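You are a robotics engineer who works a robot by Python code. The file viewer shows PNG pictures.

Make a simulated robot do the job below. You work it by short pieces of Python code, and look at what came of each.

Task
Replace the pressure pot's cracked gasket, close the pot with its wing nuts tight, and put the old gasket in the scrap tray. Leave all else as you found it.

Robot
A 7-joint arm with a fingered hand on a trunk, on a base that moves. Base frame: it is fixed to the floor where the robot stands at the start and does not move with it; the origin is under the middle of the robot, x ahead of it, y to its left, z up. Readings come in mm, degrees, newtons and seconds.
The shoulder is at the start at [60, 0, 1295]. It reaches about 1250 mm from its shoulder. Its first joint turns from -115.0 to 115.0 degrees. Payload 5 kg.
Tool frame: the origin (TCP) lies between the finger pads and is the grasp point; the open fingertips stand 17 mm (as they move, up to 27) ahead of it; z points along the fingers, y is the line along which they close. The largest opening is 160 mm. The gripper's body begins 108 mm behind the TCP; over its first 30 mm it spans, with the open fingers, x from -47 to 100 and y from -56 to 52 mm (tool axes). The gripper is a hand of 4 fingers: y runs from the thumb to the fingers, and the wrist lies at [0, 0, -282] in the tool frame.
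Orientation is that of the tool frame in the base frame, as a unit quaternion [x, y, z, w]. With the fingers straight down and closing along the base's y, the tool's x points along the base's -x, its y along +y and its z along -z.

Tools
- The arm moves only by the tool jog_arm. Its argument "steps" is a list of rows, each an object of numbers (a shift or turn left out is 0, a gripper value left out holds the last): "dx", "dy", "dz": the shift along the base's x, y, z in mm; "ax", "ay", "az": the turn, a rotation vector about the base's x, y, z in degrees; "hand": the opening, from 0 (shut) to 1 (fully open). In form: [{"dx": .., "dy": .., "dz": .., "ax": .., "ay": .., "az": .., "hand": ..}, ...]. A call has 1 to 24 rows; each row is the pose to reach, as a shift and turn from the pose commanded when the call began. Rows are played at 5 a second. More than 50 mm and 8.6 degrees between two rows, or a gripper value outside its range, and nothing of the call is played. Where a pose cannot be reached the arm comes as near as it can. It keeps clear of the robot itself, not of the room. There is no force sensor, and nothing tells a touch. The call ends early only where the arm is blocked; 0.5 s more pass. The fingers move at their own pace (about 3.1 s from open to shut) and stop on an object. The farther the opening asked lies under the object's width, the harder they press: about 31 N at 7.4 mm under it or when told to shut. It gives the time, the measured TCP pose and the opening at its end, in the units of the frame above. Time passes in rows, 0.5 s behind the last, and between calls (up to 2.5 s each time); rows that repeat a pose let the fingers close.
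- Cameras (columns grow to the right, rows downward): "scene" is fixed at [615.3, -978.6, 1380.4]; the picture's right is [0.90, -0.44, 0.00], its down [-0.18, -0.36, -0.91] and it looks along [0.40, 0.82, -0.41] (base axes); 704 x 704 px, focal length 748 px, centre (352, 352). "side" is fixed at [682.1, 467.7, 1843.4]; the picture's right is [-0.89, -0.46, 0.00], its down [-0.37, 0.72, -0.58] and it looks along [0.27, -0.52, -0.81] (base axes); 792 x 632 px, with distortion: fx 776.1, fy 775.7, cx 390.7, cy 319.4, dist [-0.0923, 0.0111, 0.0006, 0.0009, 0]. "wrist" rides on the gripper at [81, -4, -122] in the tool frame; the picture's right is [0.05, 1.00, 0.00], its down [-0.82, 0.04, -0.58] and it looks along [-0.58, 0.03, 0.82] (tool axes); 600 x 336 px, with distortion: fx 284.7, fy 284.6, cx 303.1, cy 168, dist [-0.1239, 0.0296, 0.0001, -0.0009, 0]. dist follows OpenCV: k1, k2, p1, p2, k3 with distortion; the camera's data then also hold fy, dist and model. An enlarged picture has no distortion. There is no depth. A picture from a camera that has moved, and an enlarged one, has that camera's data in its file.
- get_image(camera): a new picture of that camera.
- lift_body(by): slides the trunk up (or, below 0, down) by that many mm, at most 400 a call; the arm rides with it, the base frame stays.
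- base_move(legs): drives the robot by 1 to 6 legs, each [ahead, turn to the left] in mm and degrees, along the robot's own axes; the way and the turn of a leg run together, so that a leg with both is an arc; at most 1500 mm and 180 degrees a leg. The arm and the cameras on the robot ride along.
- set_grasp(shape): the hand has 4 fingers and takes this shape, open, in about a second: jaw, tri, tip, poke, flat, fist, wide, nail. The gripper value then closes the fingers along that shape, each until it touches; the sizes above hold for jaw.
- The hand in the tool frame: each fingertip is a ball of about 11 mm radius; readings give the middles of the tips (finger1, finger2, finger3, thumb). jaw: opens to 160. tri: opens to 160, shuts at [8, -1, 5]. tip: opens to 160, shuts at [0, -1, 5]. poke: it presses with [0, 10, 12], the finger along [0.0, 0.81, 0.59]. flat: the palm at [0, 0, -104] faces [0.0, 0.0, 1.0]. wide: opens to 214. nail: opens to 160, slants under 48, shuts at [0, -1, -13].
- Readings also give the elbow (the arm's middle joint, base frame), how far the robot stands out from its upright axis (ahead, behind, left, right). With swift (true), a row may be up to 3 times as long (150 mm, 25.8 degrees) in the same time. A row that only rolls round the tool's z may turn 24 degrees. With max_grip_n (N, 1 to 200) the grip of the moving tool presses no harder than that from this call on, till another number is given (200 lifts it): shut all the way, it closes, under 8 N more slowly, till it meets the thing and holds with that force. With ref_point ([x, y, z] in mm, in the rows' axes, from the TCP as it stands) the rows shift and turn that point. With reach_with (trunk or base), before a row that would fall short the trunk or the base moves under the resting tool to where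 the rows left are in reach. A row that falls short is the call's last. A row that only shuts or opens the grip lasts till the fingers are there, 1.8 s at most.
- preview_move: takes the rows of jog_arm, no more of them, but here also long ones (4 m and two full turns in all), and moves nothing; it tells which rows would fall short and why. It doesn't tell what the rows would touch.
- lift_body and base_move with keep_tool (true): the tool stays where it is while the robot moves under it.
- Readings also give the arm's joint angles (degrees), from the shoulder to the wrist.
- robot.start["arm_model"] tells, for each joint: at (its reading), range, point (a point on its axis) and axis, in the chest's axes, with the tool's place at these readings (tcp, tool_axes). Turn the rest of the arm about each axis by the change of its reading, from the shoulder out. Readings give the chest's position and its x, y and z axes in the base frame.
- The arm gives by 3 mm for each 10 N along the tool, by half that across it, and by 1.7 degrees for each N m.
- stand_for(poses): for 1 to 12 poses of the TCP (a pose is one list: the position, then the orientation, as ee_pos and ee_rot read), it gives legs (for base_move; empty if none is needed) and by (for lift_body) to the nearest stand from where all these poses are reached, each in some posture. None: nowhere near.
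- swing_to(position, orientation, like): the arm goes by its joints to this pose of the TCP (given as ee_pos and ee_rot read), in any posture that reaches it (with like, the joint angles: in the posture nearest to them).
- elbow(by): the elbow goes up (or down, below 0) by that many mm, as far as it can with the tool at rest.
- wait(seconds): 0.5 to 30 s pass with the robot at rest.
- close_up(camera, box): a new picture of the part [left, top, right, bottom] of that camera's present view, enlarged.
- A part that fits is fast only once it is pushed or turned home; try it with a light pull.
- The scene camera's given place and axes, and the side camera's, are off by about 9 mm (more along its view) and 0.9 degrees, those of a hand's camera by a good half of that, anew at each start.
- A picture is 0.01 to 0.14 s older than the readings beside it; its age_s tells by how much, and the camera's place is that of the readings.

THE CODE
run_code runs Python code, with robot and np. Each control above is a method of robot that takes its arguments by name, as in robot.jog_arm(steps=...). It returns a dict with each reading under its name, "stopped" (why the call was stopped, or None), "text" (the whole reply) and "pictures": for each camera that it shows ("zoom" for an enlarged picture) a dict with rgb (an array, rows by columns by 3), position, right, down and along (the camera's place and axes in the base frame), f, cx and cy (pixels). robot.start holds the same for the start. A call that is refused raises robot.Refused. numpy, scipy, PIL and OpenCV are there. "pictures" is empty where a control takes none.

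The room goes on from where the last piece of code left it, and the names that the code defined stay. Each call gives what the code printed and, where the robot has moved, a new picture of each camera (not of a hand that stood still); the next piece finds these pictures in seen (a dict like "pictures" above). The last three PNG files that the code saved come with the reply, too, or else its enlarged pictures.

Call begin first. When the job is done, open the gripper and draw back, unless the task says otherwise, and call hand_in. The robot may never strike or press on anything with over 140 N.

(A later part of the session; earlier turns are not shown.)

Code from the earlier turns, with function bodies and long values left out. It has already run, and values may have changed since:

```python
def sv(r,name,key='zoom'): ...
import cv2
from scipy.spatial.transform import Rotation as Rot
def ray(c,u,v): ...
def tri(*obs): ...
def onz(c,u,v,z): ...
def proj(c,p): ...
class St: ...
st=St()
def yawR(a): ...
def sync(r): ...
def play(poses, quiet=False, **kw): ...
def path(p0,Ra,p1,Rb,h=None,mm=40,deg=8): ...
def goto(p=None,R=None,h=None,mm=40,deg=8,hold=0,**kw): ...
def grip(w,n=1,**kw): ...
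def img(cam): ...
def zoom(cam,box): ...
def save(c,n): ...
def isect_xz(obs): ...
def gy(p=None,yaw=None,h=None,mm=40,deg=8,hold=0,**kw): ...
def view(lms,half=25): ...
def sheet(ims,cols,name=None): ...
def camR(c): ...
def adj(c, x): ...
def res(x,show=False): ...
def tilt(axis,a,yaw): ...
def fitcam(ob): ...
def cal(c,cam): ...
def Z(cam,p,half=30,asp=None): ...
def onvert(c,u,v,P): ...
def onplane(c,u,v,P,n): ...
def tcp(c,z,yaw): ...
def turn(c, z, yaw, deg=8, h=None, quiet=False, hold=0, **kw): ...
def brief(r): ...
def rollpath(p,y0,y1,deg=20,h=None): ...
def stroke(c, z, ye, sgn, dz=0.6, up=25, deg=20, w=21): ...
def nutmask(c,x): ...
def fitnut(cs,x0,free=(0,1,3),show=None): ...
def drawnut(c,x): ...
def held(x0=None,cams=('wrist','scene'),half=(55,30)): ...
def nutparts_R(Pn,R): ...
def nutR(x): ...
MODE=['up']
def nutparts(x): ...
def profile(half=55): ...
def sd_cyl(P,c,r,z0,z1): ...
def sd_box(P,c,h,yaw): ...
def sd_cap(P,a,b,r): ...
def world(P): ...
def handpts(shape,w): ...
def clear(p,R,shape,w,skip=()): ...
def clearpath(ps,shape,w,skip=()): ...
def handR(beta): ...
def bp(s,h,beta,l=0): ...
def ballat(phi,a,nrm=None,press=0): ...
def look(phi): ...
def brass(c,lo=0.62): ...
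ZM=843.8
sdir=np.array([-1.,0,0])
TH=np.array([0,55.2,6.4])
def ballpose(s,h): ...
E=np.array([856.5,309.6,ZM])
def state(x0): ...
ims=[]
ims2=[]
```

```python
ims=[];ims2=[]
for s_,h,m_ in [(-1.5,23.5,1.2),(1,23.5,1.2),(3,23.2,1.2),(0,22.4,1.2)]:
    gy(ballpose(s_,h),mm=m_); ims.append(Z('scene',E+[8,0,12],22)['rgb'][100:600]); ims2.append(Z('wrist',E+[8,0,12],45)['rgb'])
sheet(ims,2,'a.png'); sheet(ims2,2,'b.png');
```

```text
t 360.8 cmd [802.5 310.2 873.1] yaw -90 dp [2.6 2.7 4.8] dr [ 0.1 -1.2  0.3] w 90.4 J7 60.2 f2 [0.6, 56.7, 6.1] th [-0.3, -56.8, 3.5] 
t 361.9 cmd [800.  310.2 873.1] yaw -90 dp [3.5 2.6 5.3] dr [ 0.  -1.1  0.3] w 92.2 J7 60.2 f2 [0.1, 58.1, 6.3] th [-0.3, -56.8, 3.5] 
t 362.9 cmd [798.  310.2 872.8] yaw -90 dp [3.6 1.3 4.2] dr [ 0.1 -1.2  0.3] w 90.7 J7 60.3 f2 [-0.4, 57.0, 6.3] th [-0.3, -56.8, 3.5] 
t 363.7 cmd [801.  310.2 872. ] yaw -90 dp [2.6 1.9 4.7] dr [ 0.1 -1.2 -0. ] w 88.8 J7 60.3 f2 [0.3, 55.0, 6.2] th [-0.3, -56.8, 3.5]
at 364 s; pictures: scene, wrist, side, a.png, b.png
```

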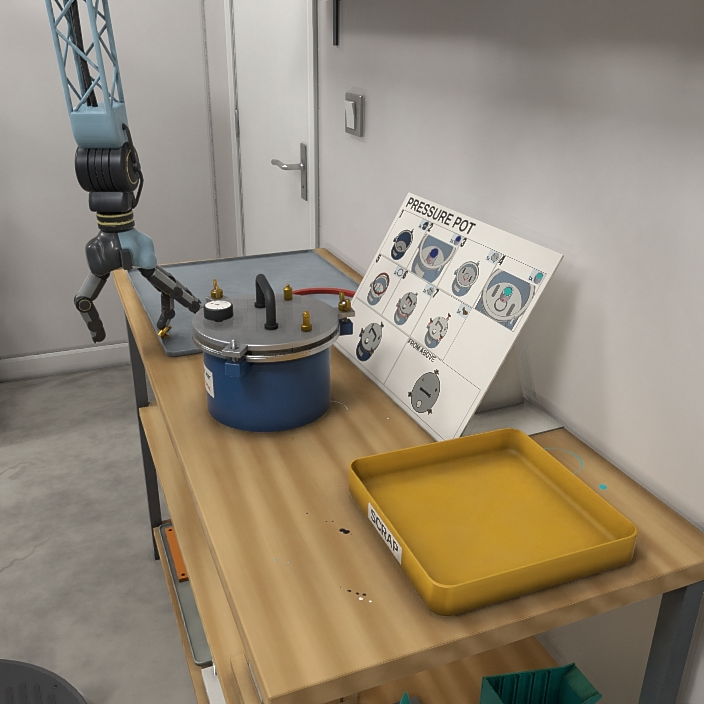

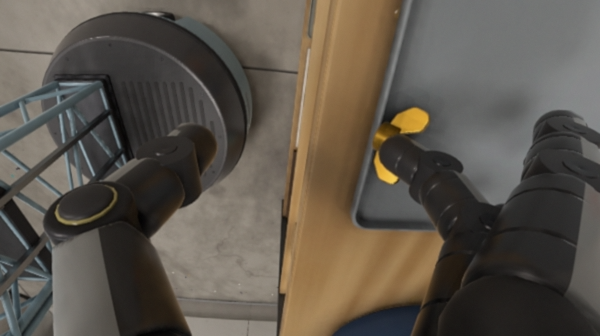

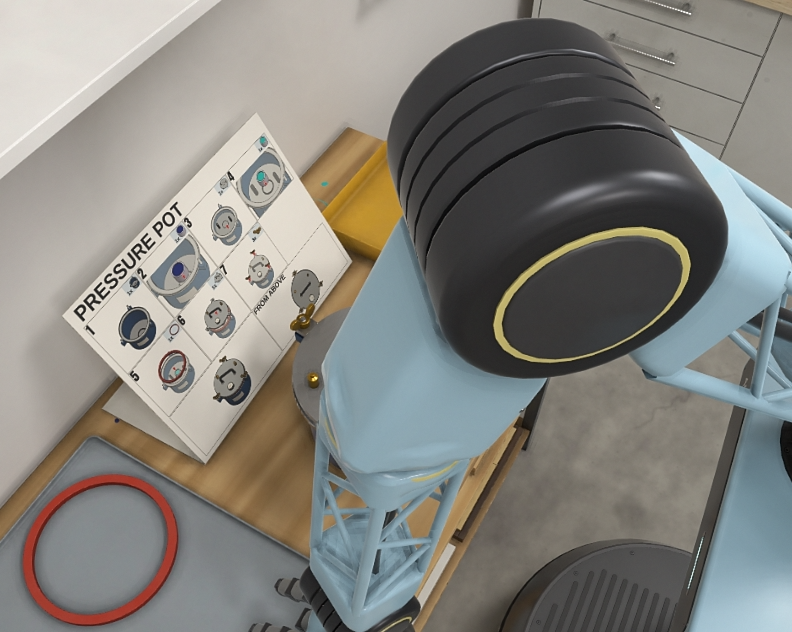

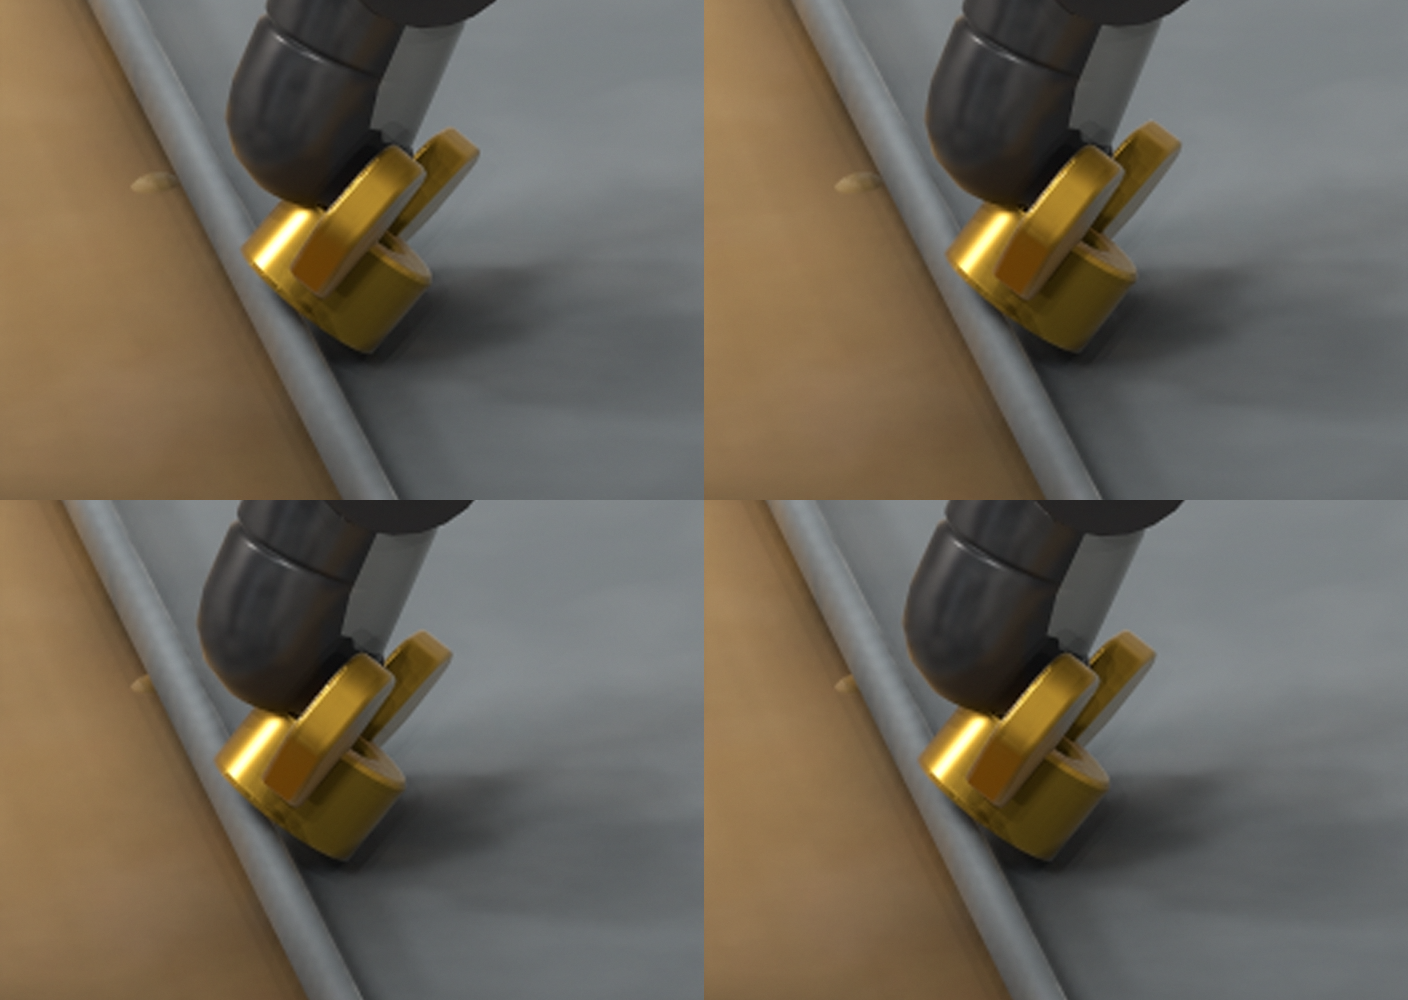

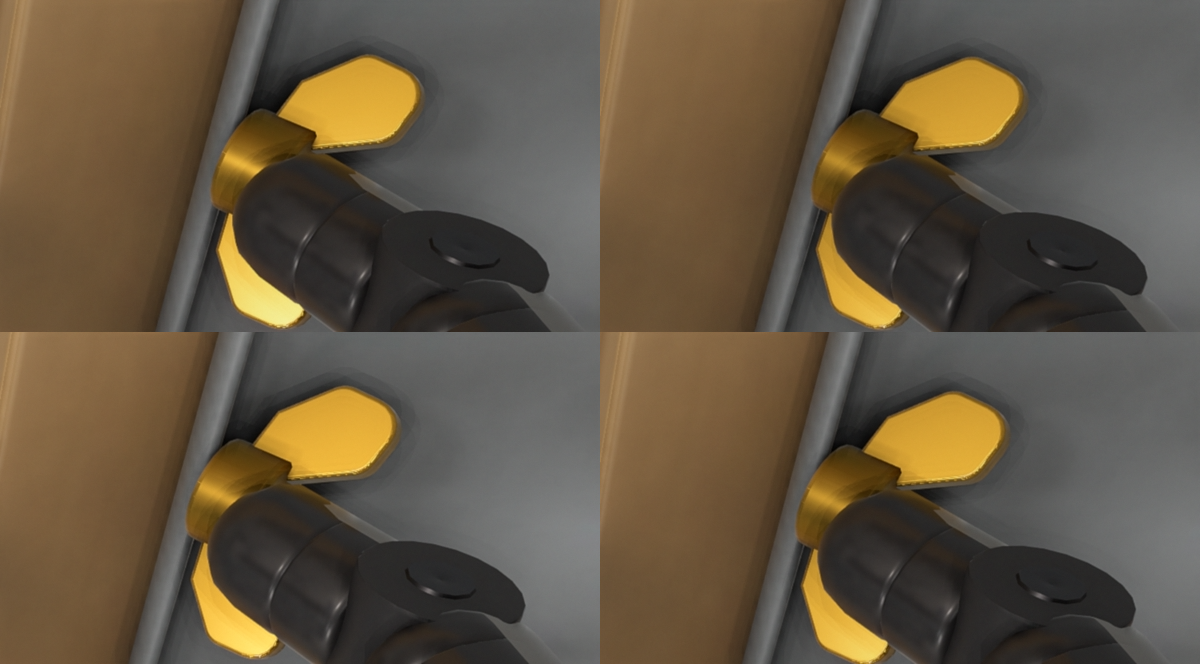

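```python
ldir=np.cross([0,0,1],sdir)
def bp(s,h,beta):
    R=Rot.from_rotvec(ldir*np.radians(beta))*yawR(-90); return (E+sdir*s+[0,0,h]-R.apply(TH)-[0.3,0.8,0.6],R,None)
ims=[];ims2=[]
for seq in [[(0,23.3,0),(0.5,23.4,2),(1,23.4,4),(1.3,23.3,6)],[(1.7,23.2,8),(2.1,23.1,10),(2.4,23,12)],[(1.4,22.5,13),(0.4,22,14)]]:
    play([bp(*q) for q in seq]); ims.append(Z('scene',E+[8,0,12],22)['rgb'][100:600]); ims2.append(Z('wrist',E+[8,0,12],45)['rgb'])
sheet(ims,2,'a.png'); sheet(ims2,2,'b.png');
```

```text
t 365.0 cmd [799.3 310.2 867.1] yaw -90 dp [1.1 0.5 4. ] dr [-0.1 -0.9 -0.1] w 89.4 J7 63.6 f2 [0.3, 55.0, 6.2] th [-0.3, -56.8, 3.5] 
t 366.1 cmd [798.5 310.2 861. ] yaw -90 dp [0.  0.7 3.7] dr [ 0.  -1.  -0.1] w 89.6 J7 66.7 f2 [0.1, 56.5, 6.3] th [-0.3, -56.8, 3.5] 
t 367.0 cmd [800.7 310.2 858.1] yaw -90 dp [0.5 1.  4.5] dr [-0.2 -1.2 -0. ] w 87.8 J7 66.9 f2 [-0.4, 54.2, 5.3] th [-0.3, -56.8, 3.5]
at 367 s; pictures: scene, wrist, side, a.png, b.png
```

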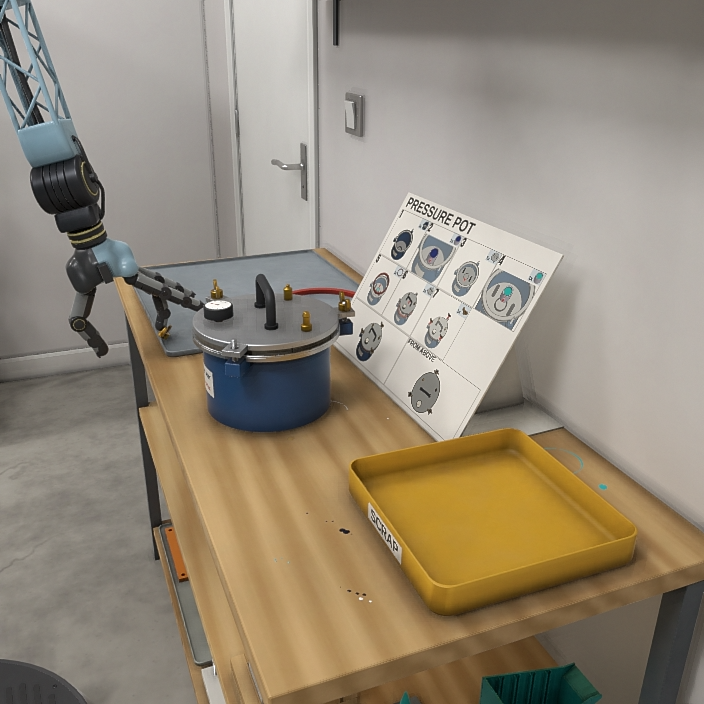

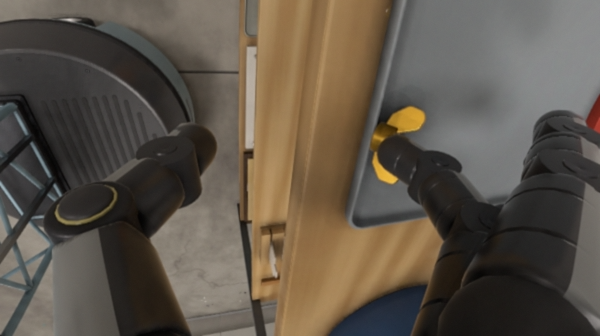

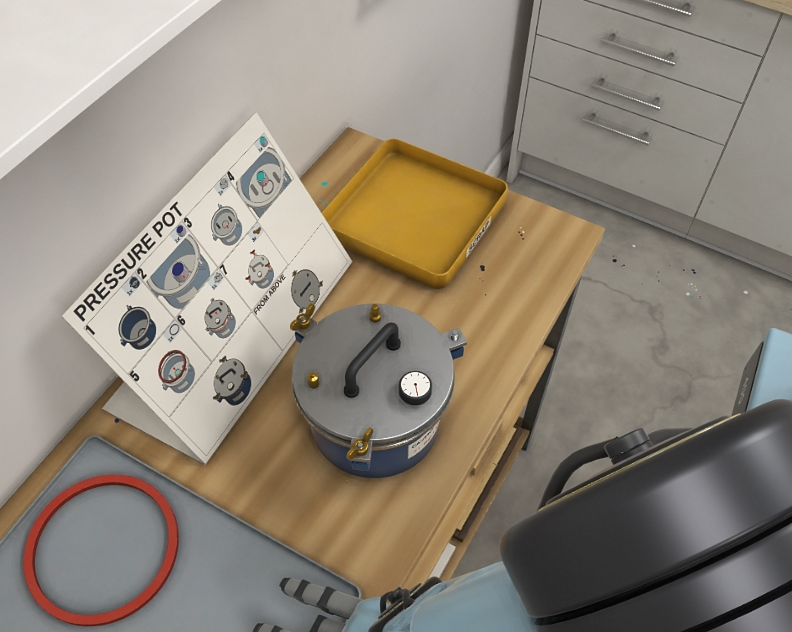

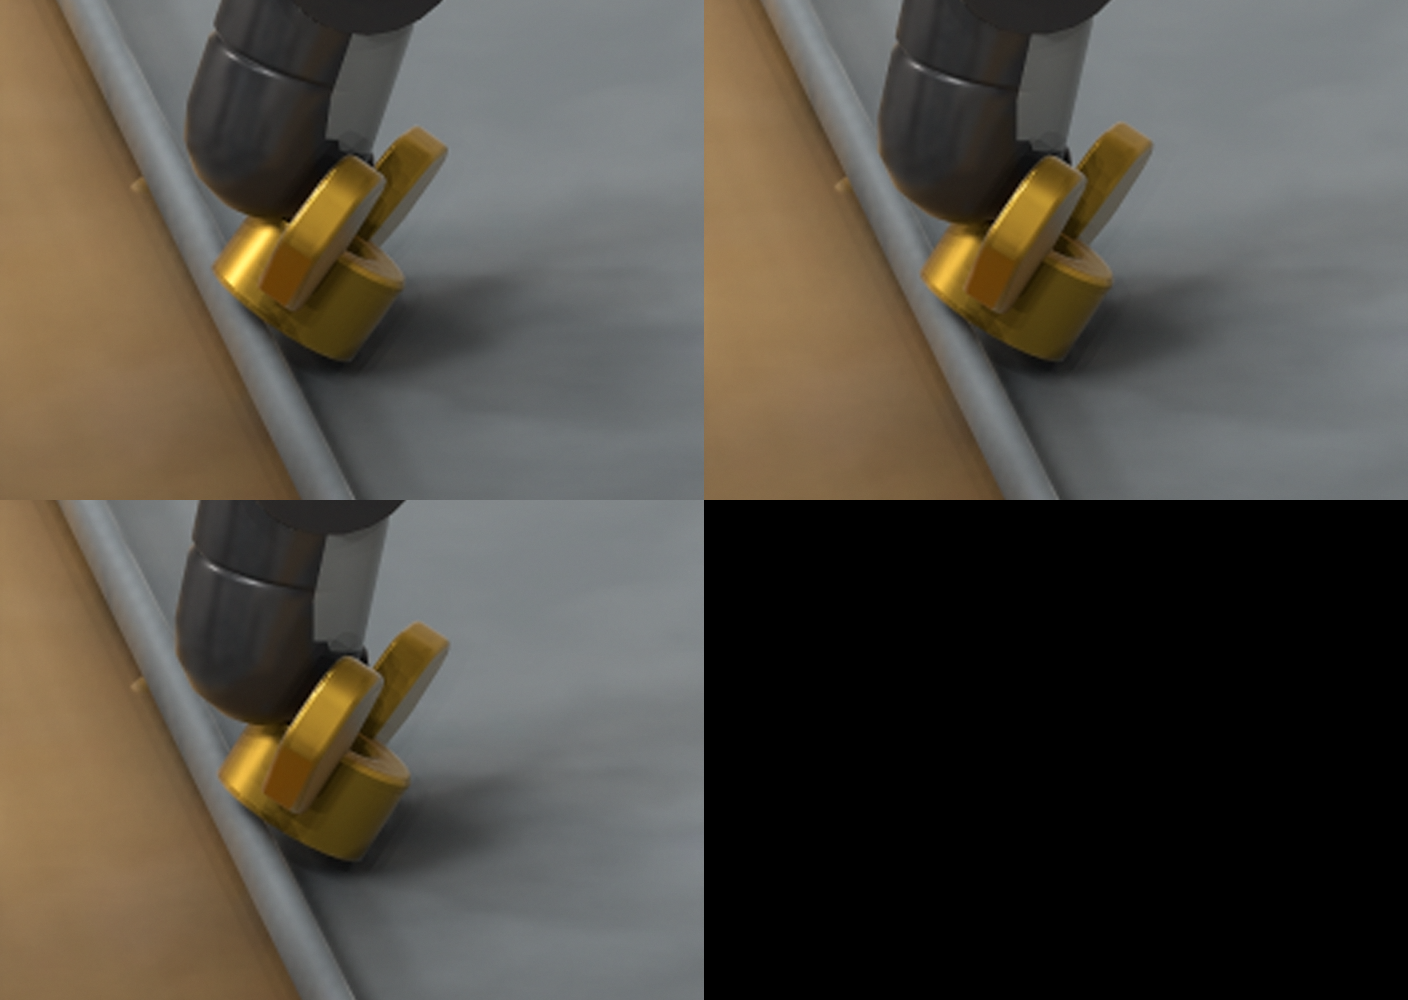

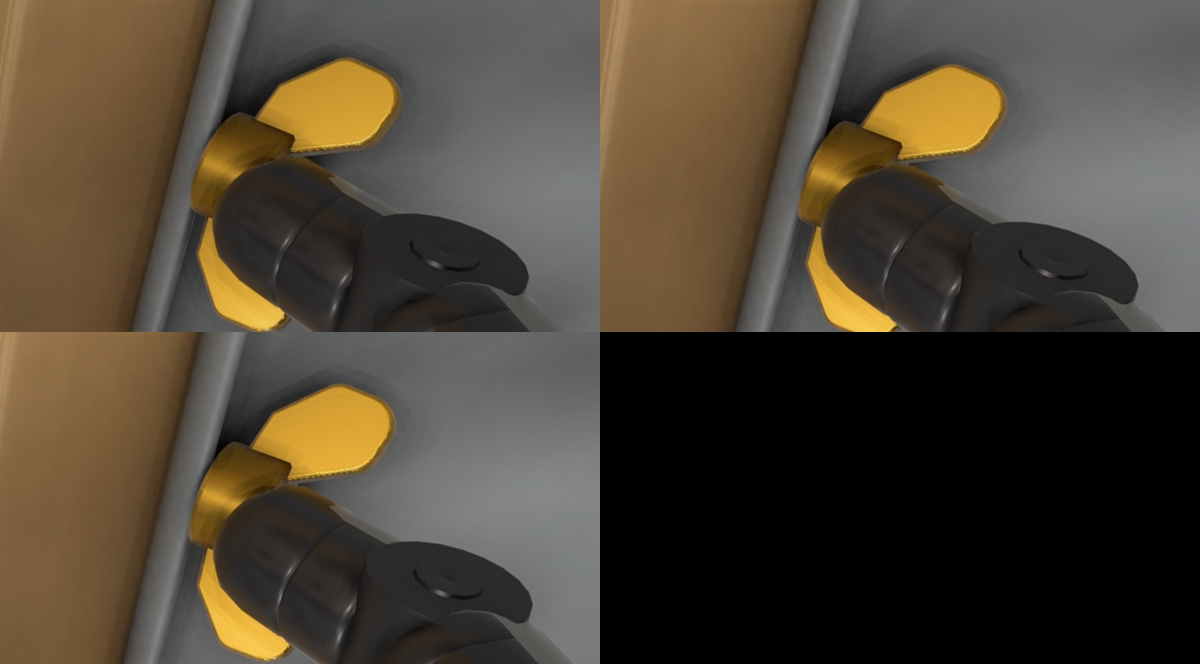

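```python
play([bp(*q) for q in [(0.3,23,14),(0.1,24,14),(-0.1,25,14),(-0.3,26,14),(-0.5,27,14),(-0.8,28,14),(-1.2,30,14),(-2,34,14),(-4,42,14),(-6,55,14)]])
goto([865,310,915],yawR(-90),mm=15); st.yaw=-90
wa=Z('wrist',E+[5,0,12],40); za=Z('scene',E+[5,0,12],22)
x,ims=fitnut([wa],[855,310,ZM+4.5,-95,-30,0],free=(0,1,3,4,5)); print(x); xB=x
save(ims[0],'a.png'); save(drawnut(za,x),'b.png')
```

```text
t 369.6 cmd [807.1 310.2 891.1] yaw -90 dp [ 0.1  1.3 -0.5] dr [-0.3 -0.2  0.1] w 89.9 J7 65.7 f2 [-0.5, 55.3, 6.7] th [-0.3, -56.8, 3.5] 
t 371.2 cmd [865. 310. 915.] yaw -90 dp [1.2 1.8 0.8] dr [ 0.2 -0.2  0.2] w 89.9 J7 54.0 f2 [-0.5, 55.3, 6.7] th [-0.3, -56.8, 3.5] 
[856.39 307.37 848.3  -99.94 -38.55 -14.93]
at 371 s; pictures: scene, wrist, side, a.png, b.png
```

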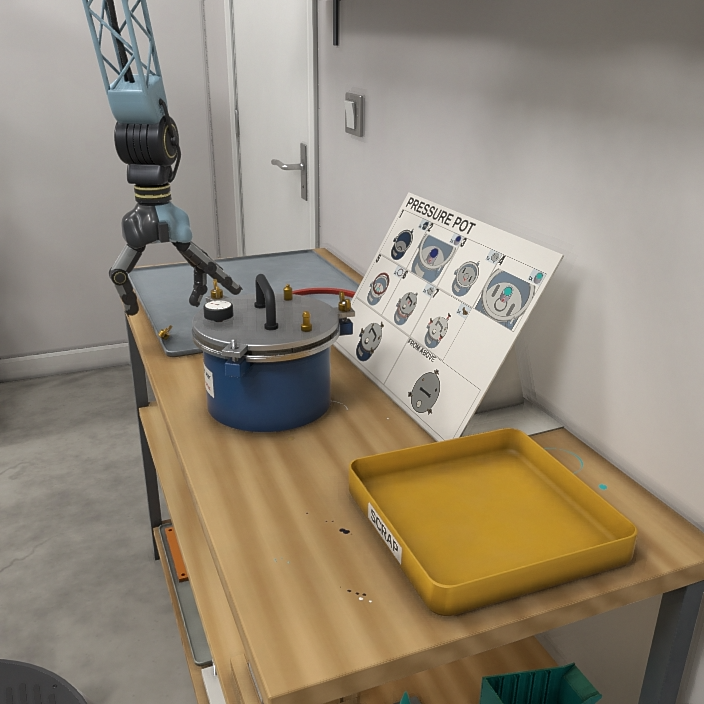

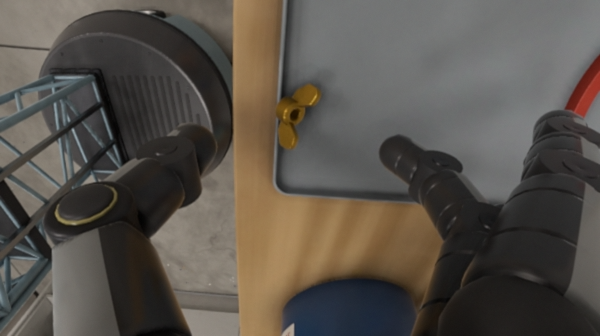

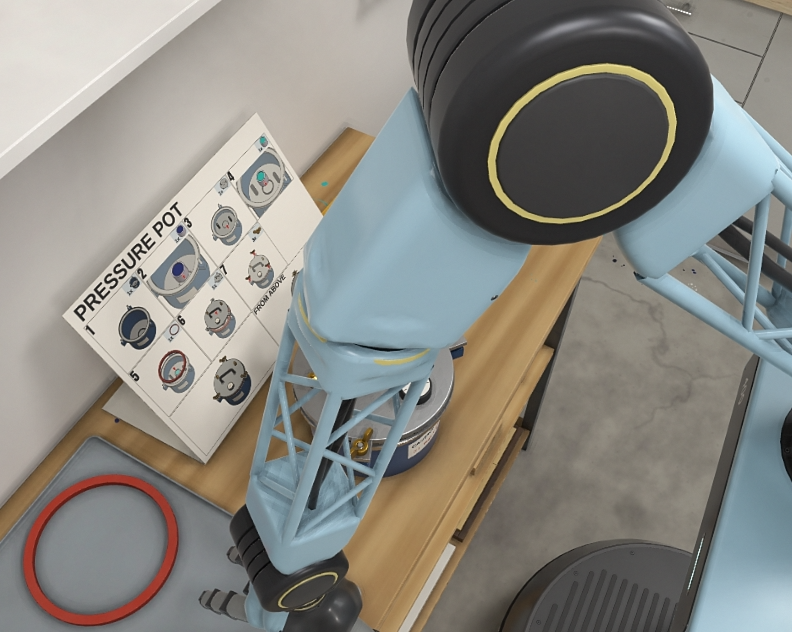

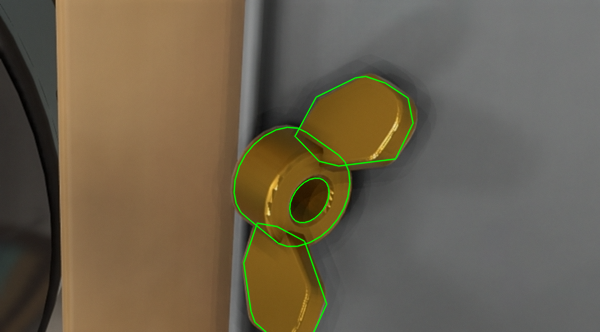

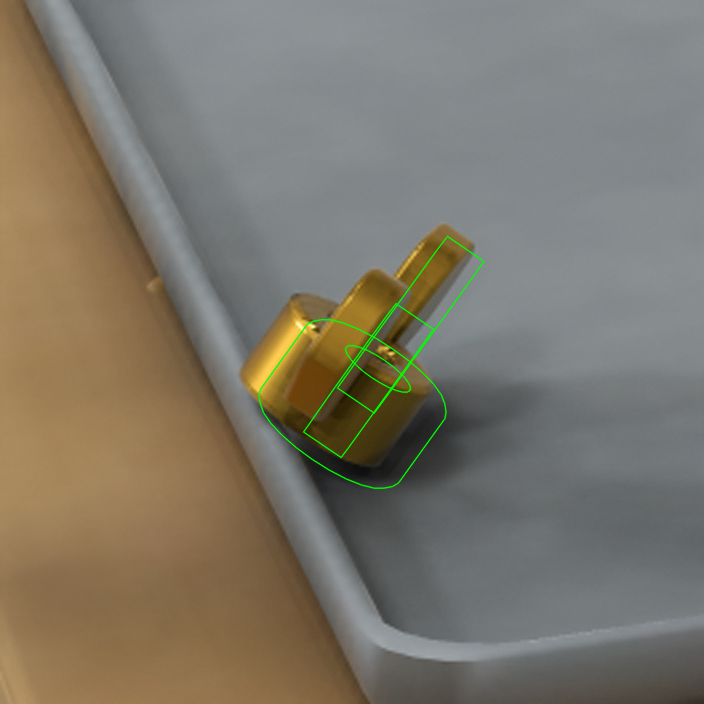

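```python
gy([865,300,935],h=26/160.)
gy([865,300,935],70)
gy([862,295,905],70,mm=15)
wb=Z('wrist',[858,309,855],42)
x,ims=fitnut([wa,wb],[855.5,308.5,ZM+5,-100,-33,-15],free=(0,1,2,3,4,5)); print(x); xB=x
R=nutR(x); print('axis',R.apply([0,0,1]),'span',R.apply([1,0,0]),'normal',R.apply([0,1,0]))
print([round(q[:,2].min()-ZM,1) for q in nutparts(x)])
sheet(ims,2,'a.png'); save(drawnut(Z('scene',[858,309,855],22),x),'b.png')
```

```text
t 371.8 cmd [865. 300. 935.] yaw -90 dp [0.6 2.1 0.1] dr [-0.1 -0.2  0.2] w 68.2 J7 52.9 f2 [0.3, 44.5, 7.2] th [-0.5, -47.1, 3.9] 
t 376.3 cmd [865. 300. 935.] yaw 70 dp [-0.6 -0.1  0.3] dr [-0.1  0.1  0. ] w 25.1 J7 -69.6 f2 [0.1, 24.9, 6.4] th [0.2, -25.8, 3.5] 
t 377.4 cmd [862. 295. 905.] yaw 70 dp [0.7 0.6 1. ] dr [ 0.   0.  -0.2] w 25.1 J7 -65.8 f2 [0.1, 24.9, 6.4] th [0.2, -25.8, 3.5] 
[857.2  307.89 848.21 -99.06 -35.04 -17.19]
axis [ 0.57 -0.09  0.82] span [-0.39 -0.91  0.17] normal [ 0.73 -0.41 -0.55]
[np.float64(-0.5), np.float64(7.3), np.float64(3.9), np.float64(10.6)]
at 377 s; pictures: scene, wrist, side, a.png, b.png
```

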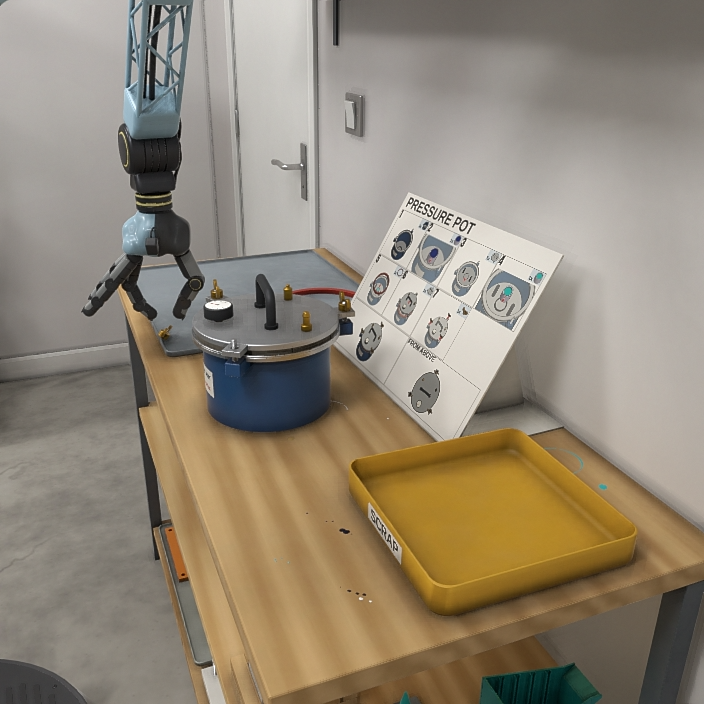

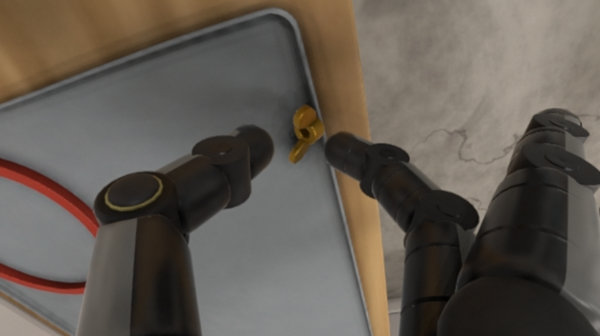

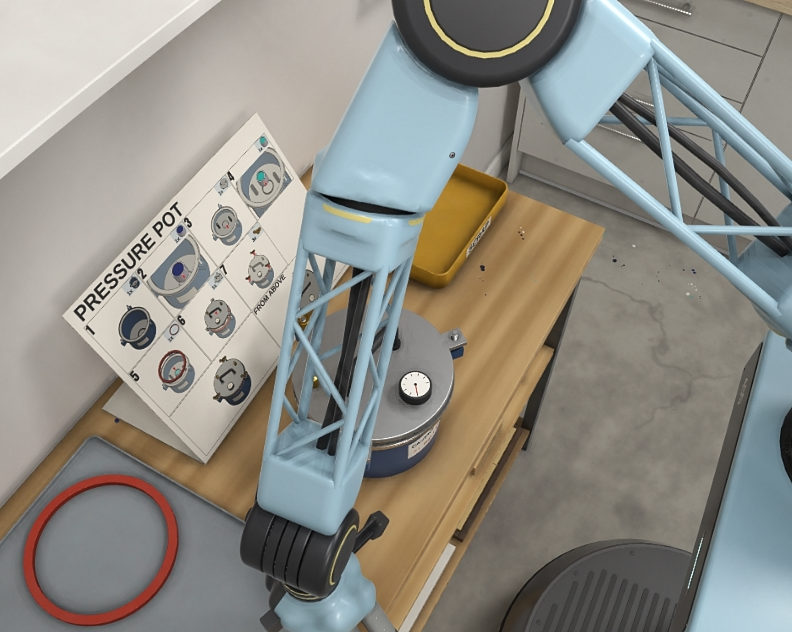

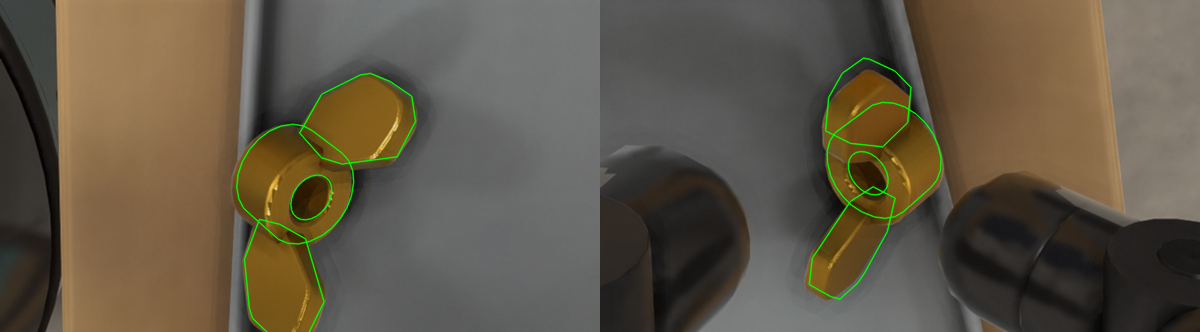

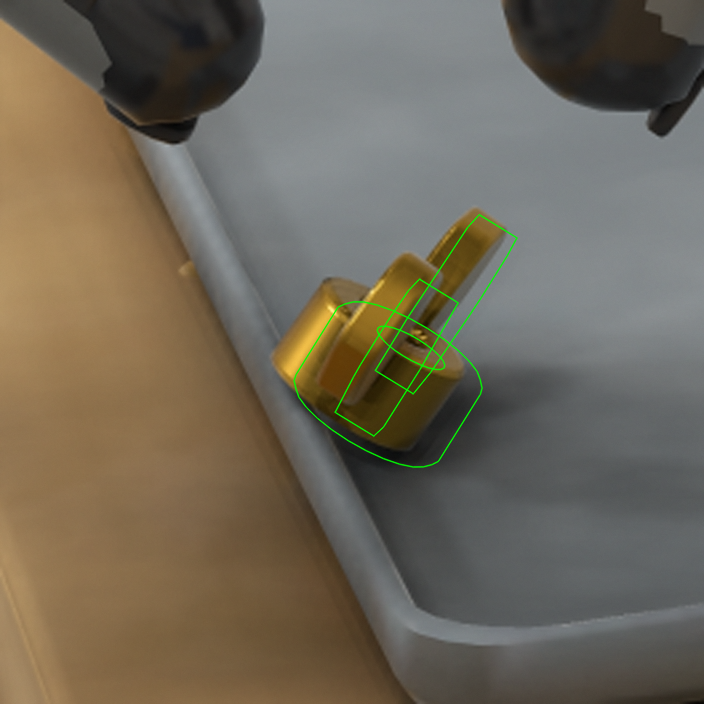

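```python
PIN=np.array([0,-1,4.9])
pp=xB[:3]+[-0.5,0,0.5]+R.apply([17.5,0,16]); nrm=R.apply([0,1,0]); hdn=np.degrees(np.arctan2(nrm[1],nrm[0])); yawP=hdn+90
sd=np.array([np.cos(np.radians(hdn)),np.sin(np.radians(hdn)),0]); ld=np.cross([0,0,1],sd)
def tiltR(b): return Rot.from_rotvec(ld*np.radians(b))*yawR(yawP)
Rg=tiltR(20); print(pp,yawP,Rg.apply([0,-21,4])+pp-Rg.apply(PIN))
up=-Rg.apply([0,0,1])
bias=np.array([0.3,0.6,0.6])
goto(pp-Rg.apply(PIN)-bias+up*35,Rg,h=17/160.); st.yaw=yawP
goto(pp-Rg.apply(PIN)-bias+up*12,Rg,mm=8)
w1=Z('wrist',pp,45); s1=Z('scene',pp,25)
goto(pp-Rg.apply(PIN)-bias,Rg,mm=4)
w2=Z('wrist',pp,45); s2=Z('scene',pp,25)
sheet([w1['rgb'],w2['rgb']],2,'a.png'); sheet([s1['rgb'],s2['rgb']],2,'b.png');
```

```text
[858.96 290.6  864.78] 60.24976350217317 [875.54 281.12 858.78]
t 378.7 cmd [869.7 283.7 902. ] yaw 70 dp [0.1 0.9 1.1] dr [-0.1  0.1 -0.2] w 18.2 J7 -87.0 f2 [-0.5, 19.0, 6.2] th [-0.4, -21.5, 4.6] 
t 379.7 cmd [862.9 287.6 880.4] yaw 60.2 dp [0.2 1.7 0.8] dr [-0.1  0.1 -0.2] w 17.2 J7 -85.9 f2 [-0.5, 19.0, 6.2] th [-0.1, -22.8, 3.7] 
t 380.8 cmd [859.3 289.6 869.1] yaw 60.2 dp [-0.2 -0.   2.5] dr [-0.1  0.1 -0.2] w 17.2 J7 -85.3 f2 [-0.5, 19.0, 6.2] th [0.1, -20.7, 4.5]
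at 381 s; pictures: scene, wrist, side, a.png, b.png
```

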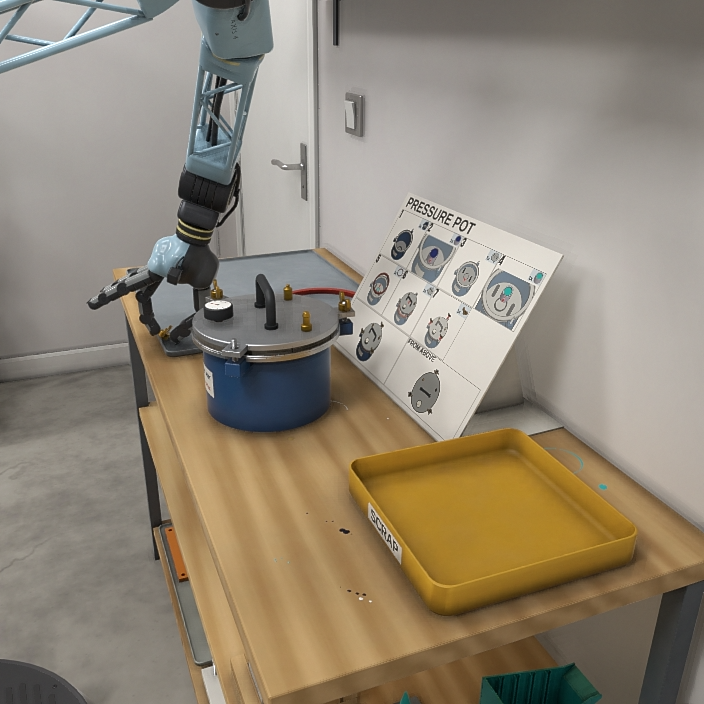

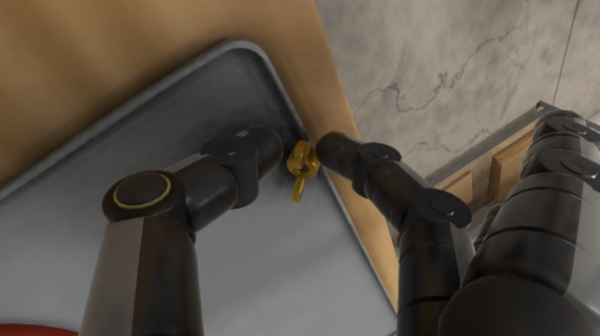

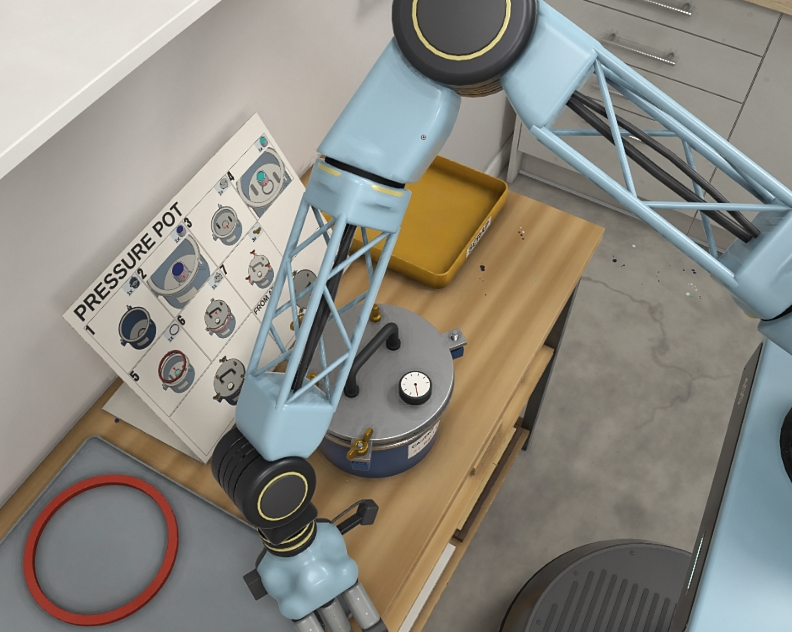

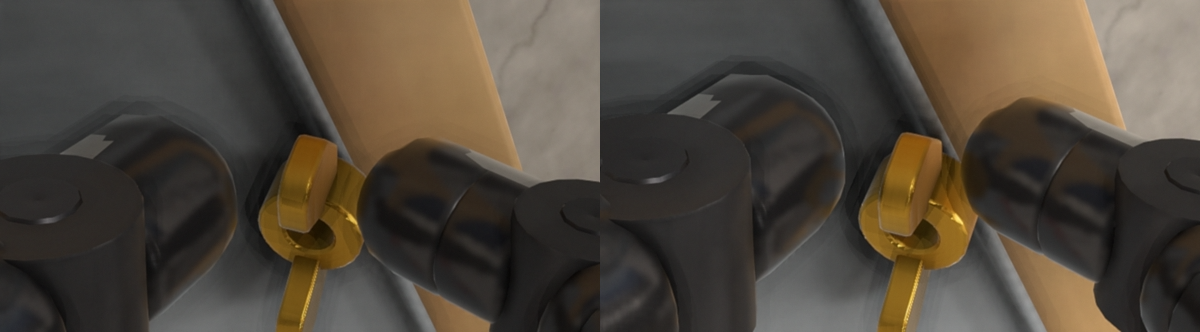

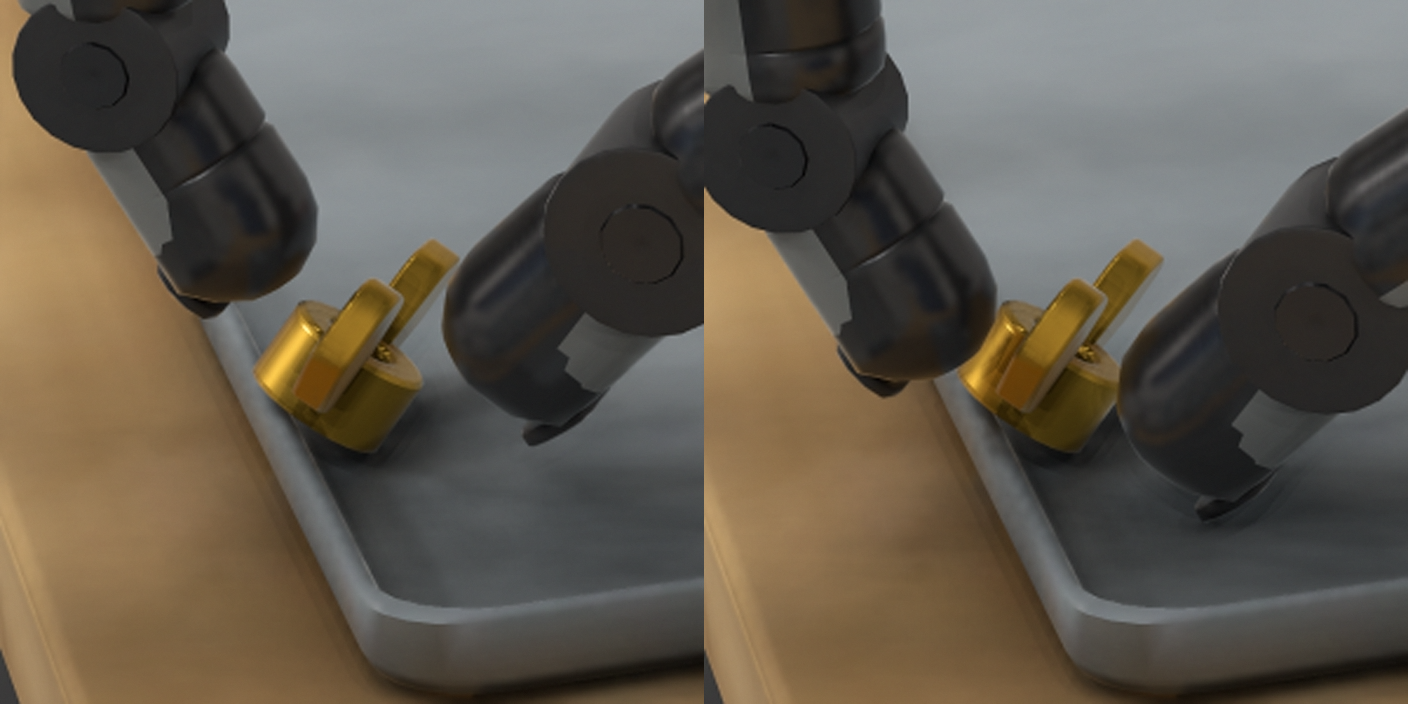

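```python
goto(st.p+[0,0,1.0]-sd*1.8,Rg,mm=2)
grip(0,n=4,max_grip_n=7)
w1=Z('wrist',pp,45); s1=Z('scene',pp,25)
grip(0,n=2,max_grip_n=12)
goto(st.p+[0,0,5]+sd*4,Rg,mm=2)
w2=Z('wrist',pp,45); s2=Z('scene',pp,25)
sheet([w1['rgb'],w2['rgb']],2,'a.png'); sheet([s1['rgb'],s2['rgb']],2,'b.png'); print(st.r['fingertips'])
```

```text
t 381.5 cmd [857.7 290.5 870.1] yaw 60.2 dp [-1.7 -0.3  0.5] dr [-0.3 -0.  -0.3] w 17.0 J7 -85.1 f2 [-0.5, 19.0, 6.2] th [0.1, -20.7, 4.5] 
t 383.5 cmd [857.7 290.5 870.1] yaw 60.2 dp [-1.7 -0.1  0.4] dr [-0.2  0.  -0.2] w 2.5 J7 -85.1 f2 [0.7, 11.4, 5.9] th [0.3, -13.3, 4.0] 
t 384.1 cmd [857.7 290.5 870.1] yaw 60.2 dp [-1.7 -0.1  0.5] dr [-0.2  0.  -0.2] w 1.5 J7 -85.1 f2 [0.2, 10.0, 5.9] th [-0.4, -12.2, 4.7] 
t 385.3 cmd [861.2 288.5 875.1] yaw 60.2 dp [-0.6  0.3  0.7] dr [-0.2  0.  -0.2] w 1.5 J7 -85.6 f2 [0.2, 10.0, 5.9] th [-0.4, -12.2, 4.7] 
[[30.4, 99.3, 2.9], [0.2, 10.0, 5.9], [-30.3, 94.9, 4.9], [-0.4, -12.2, 4.7]]
at 385 s; pictures: scene, wrist, side, a.png, b.png
```

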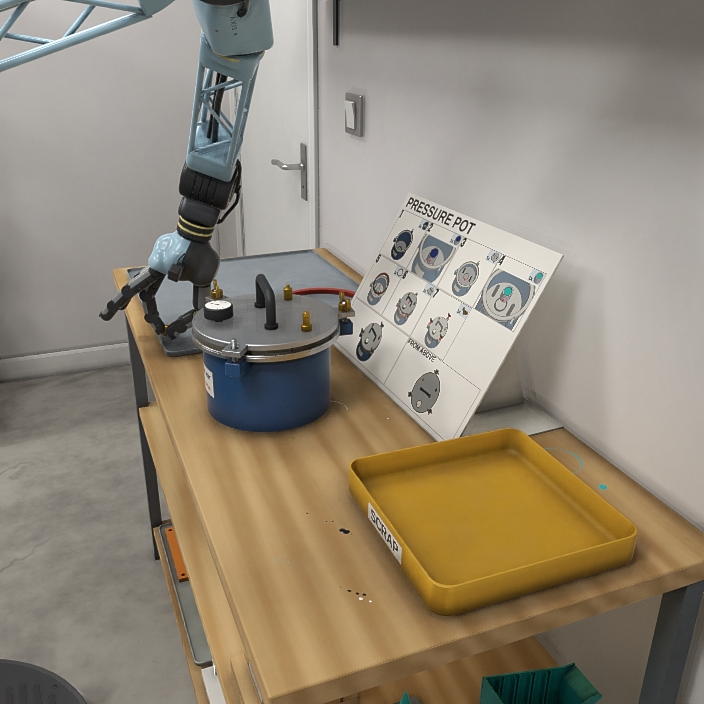

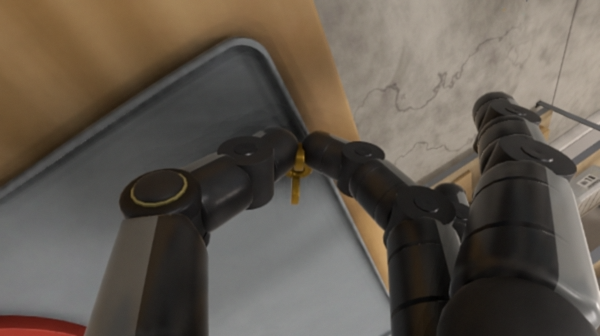

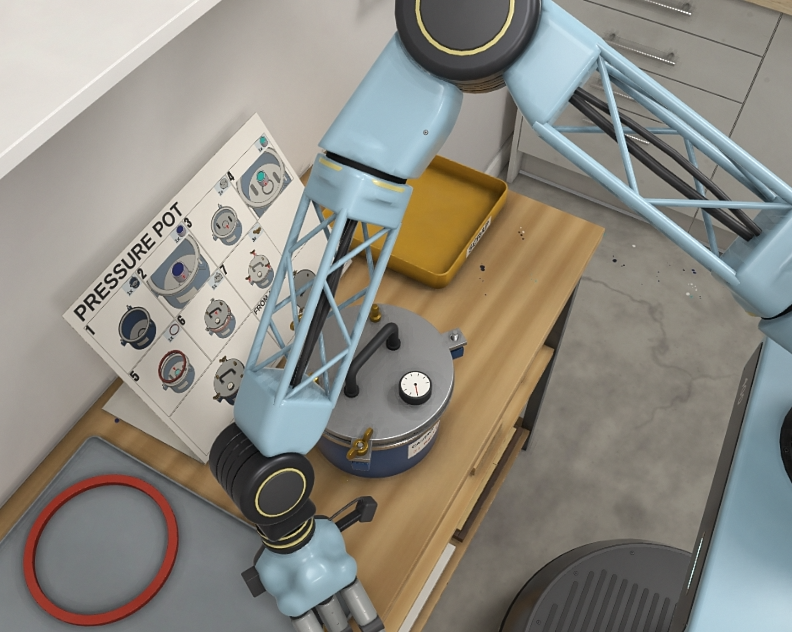

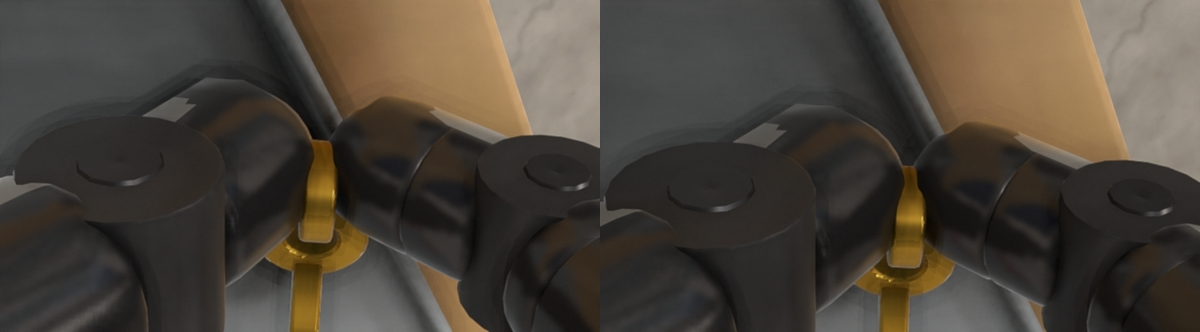

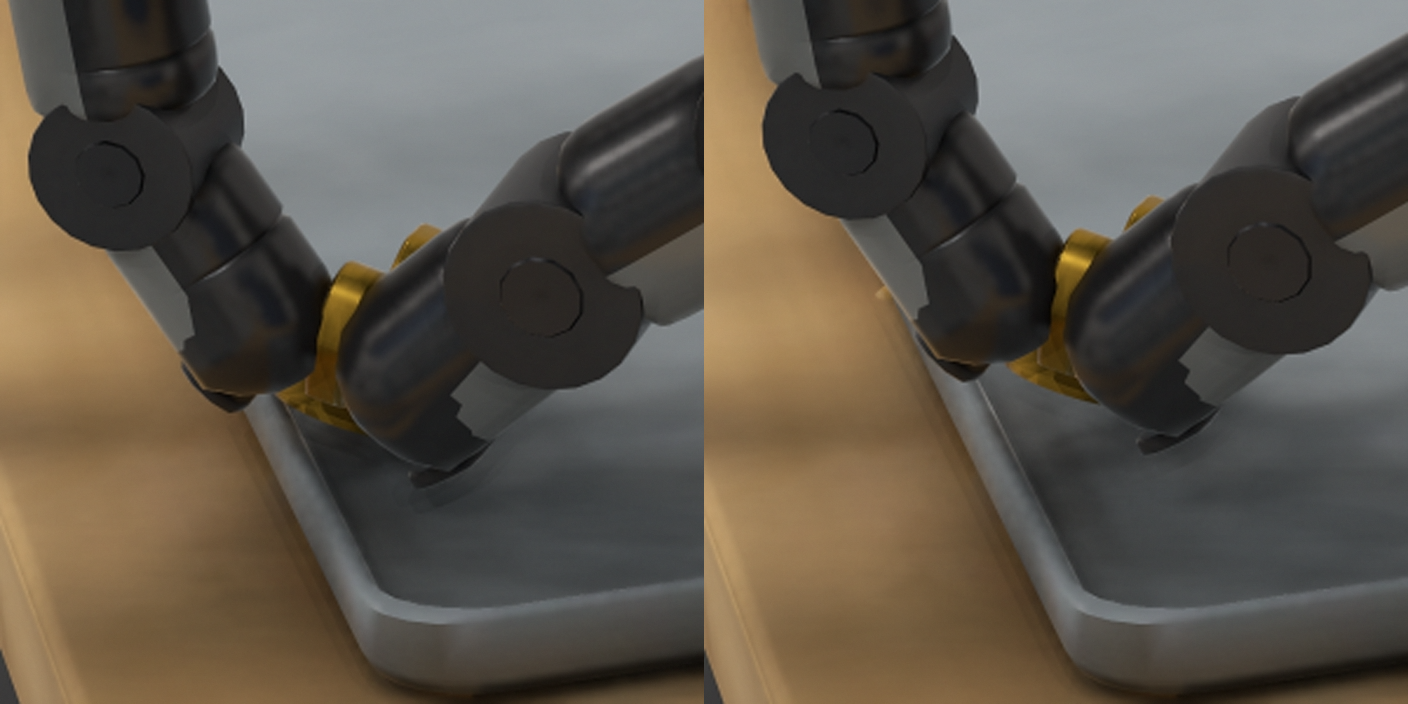

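```python
MODE[0]='up'
goto(st.p+[10,0,8],Rg,mm=5)
goto([895,275,885],yawR(yawP),mm=8,deg=5)
gy([895,275,885],110,deg=6)
def inhand(side,x0=None,cams=('wrist','scene'),free=(0,1,2,3,4,5),halves=(45,22)):
    # side: -1 when the hub lies toward the tool's -x
    p=st.p+st.R.apply([side*17.5,-1,20]); x0=[*p,st.yaw,0,0] if x0 is None else x0
    cs=[Z(c,p+[0,0,10],h) for c,h in zip(cams,halves)]
    x,ims=fitnut(cs,x0,free=free)
    rel=st.R.inv().apply(x[:3]-st.p); A=Rot.from_rotvec([x[4],x[5],0],degrees=True).apply([0,0,1])
    print('nut',x.round(1),'in tool',rel.round(1),'axis in tool',np.degrees(st.R.inv().apply(A)[:2]).round(1))
    return x,np.hstack([cv2.resize(i,(int(i.shape[1]*400/i.shape[0]),400)) for i in ims])
x,im=inhand(-1); save(im,'a.png')
```

```text
t 386.3 cmd [871.2 288.5 883.1] yaw 60.2 dp [-0.4  0.8  0.8] dr [-0.1  0.1 -0. ] w 1.5 J7 -86.8 f2 [0.2, 10.0, 5.9] th [-0.4, -12.2, 4.7] 
t 387.7 cmd [895. 275. 885.] yaw 60.2 dp [-0.2  0.9  0.9] dr [ 0.1  0.1 -0.1] w 1.5 J7 -62.6 f2 [0.2, 10.0, 5.9] th [-0.4, -12.2, 4.7] 
t 389.9 cmd [895. 275. 885.] yaw 110 dp [0.3 0.9 1.2] dr [ 0.1  0.2 -0. ] w 1.5 J7 -108.6 f2 [0.2, 10.0, 5.9] th [-0.4, -12.2, 4.7] 
nut [891.2 289.8 862.5 109.3 -19.6  -6.3] in tool [-15.2  -1.5  22.5] axis in tool [-20.1  -0.8]
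at 390 s; pictures: scene, wrist, side, a.png
```

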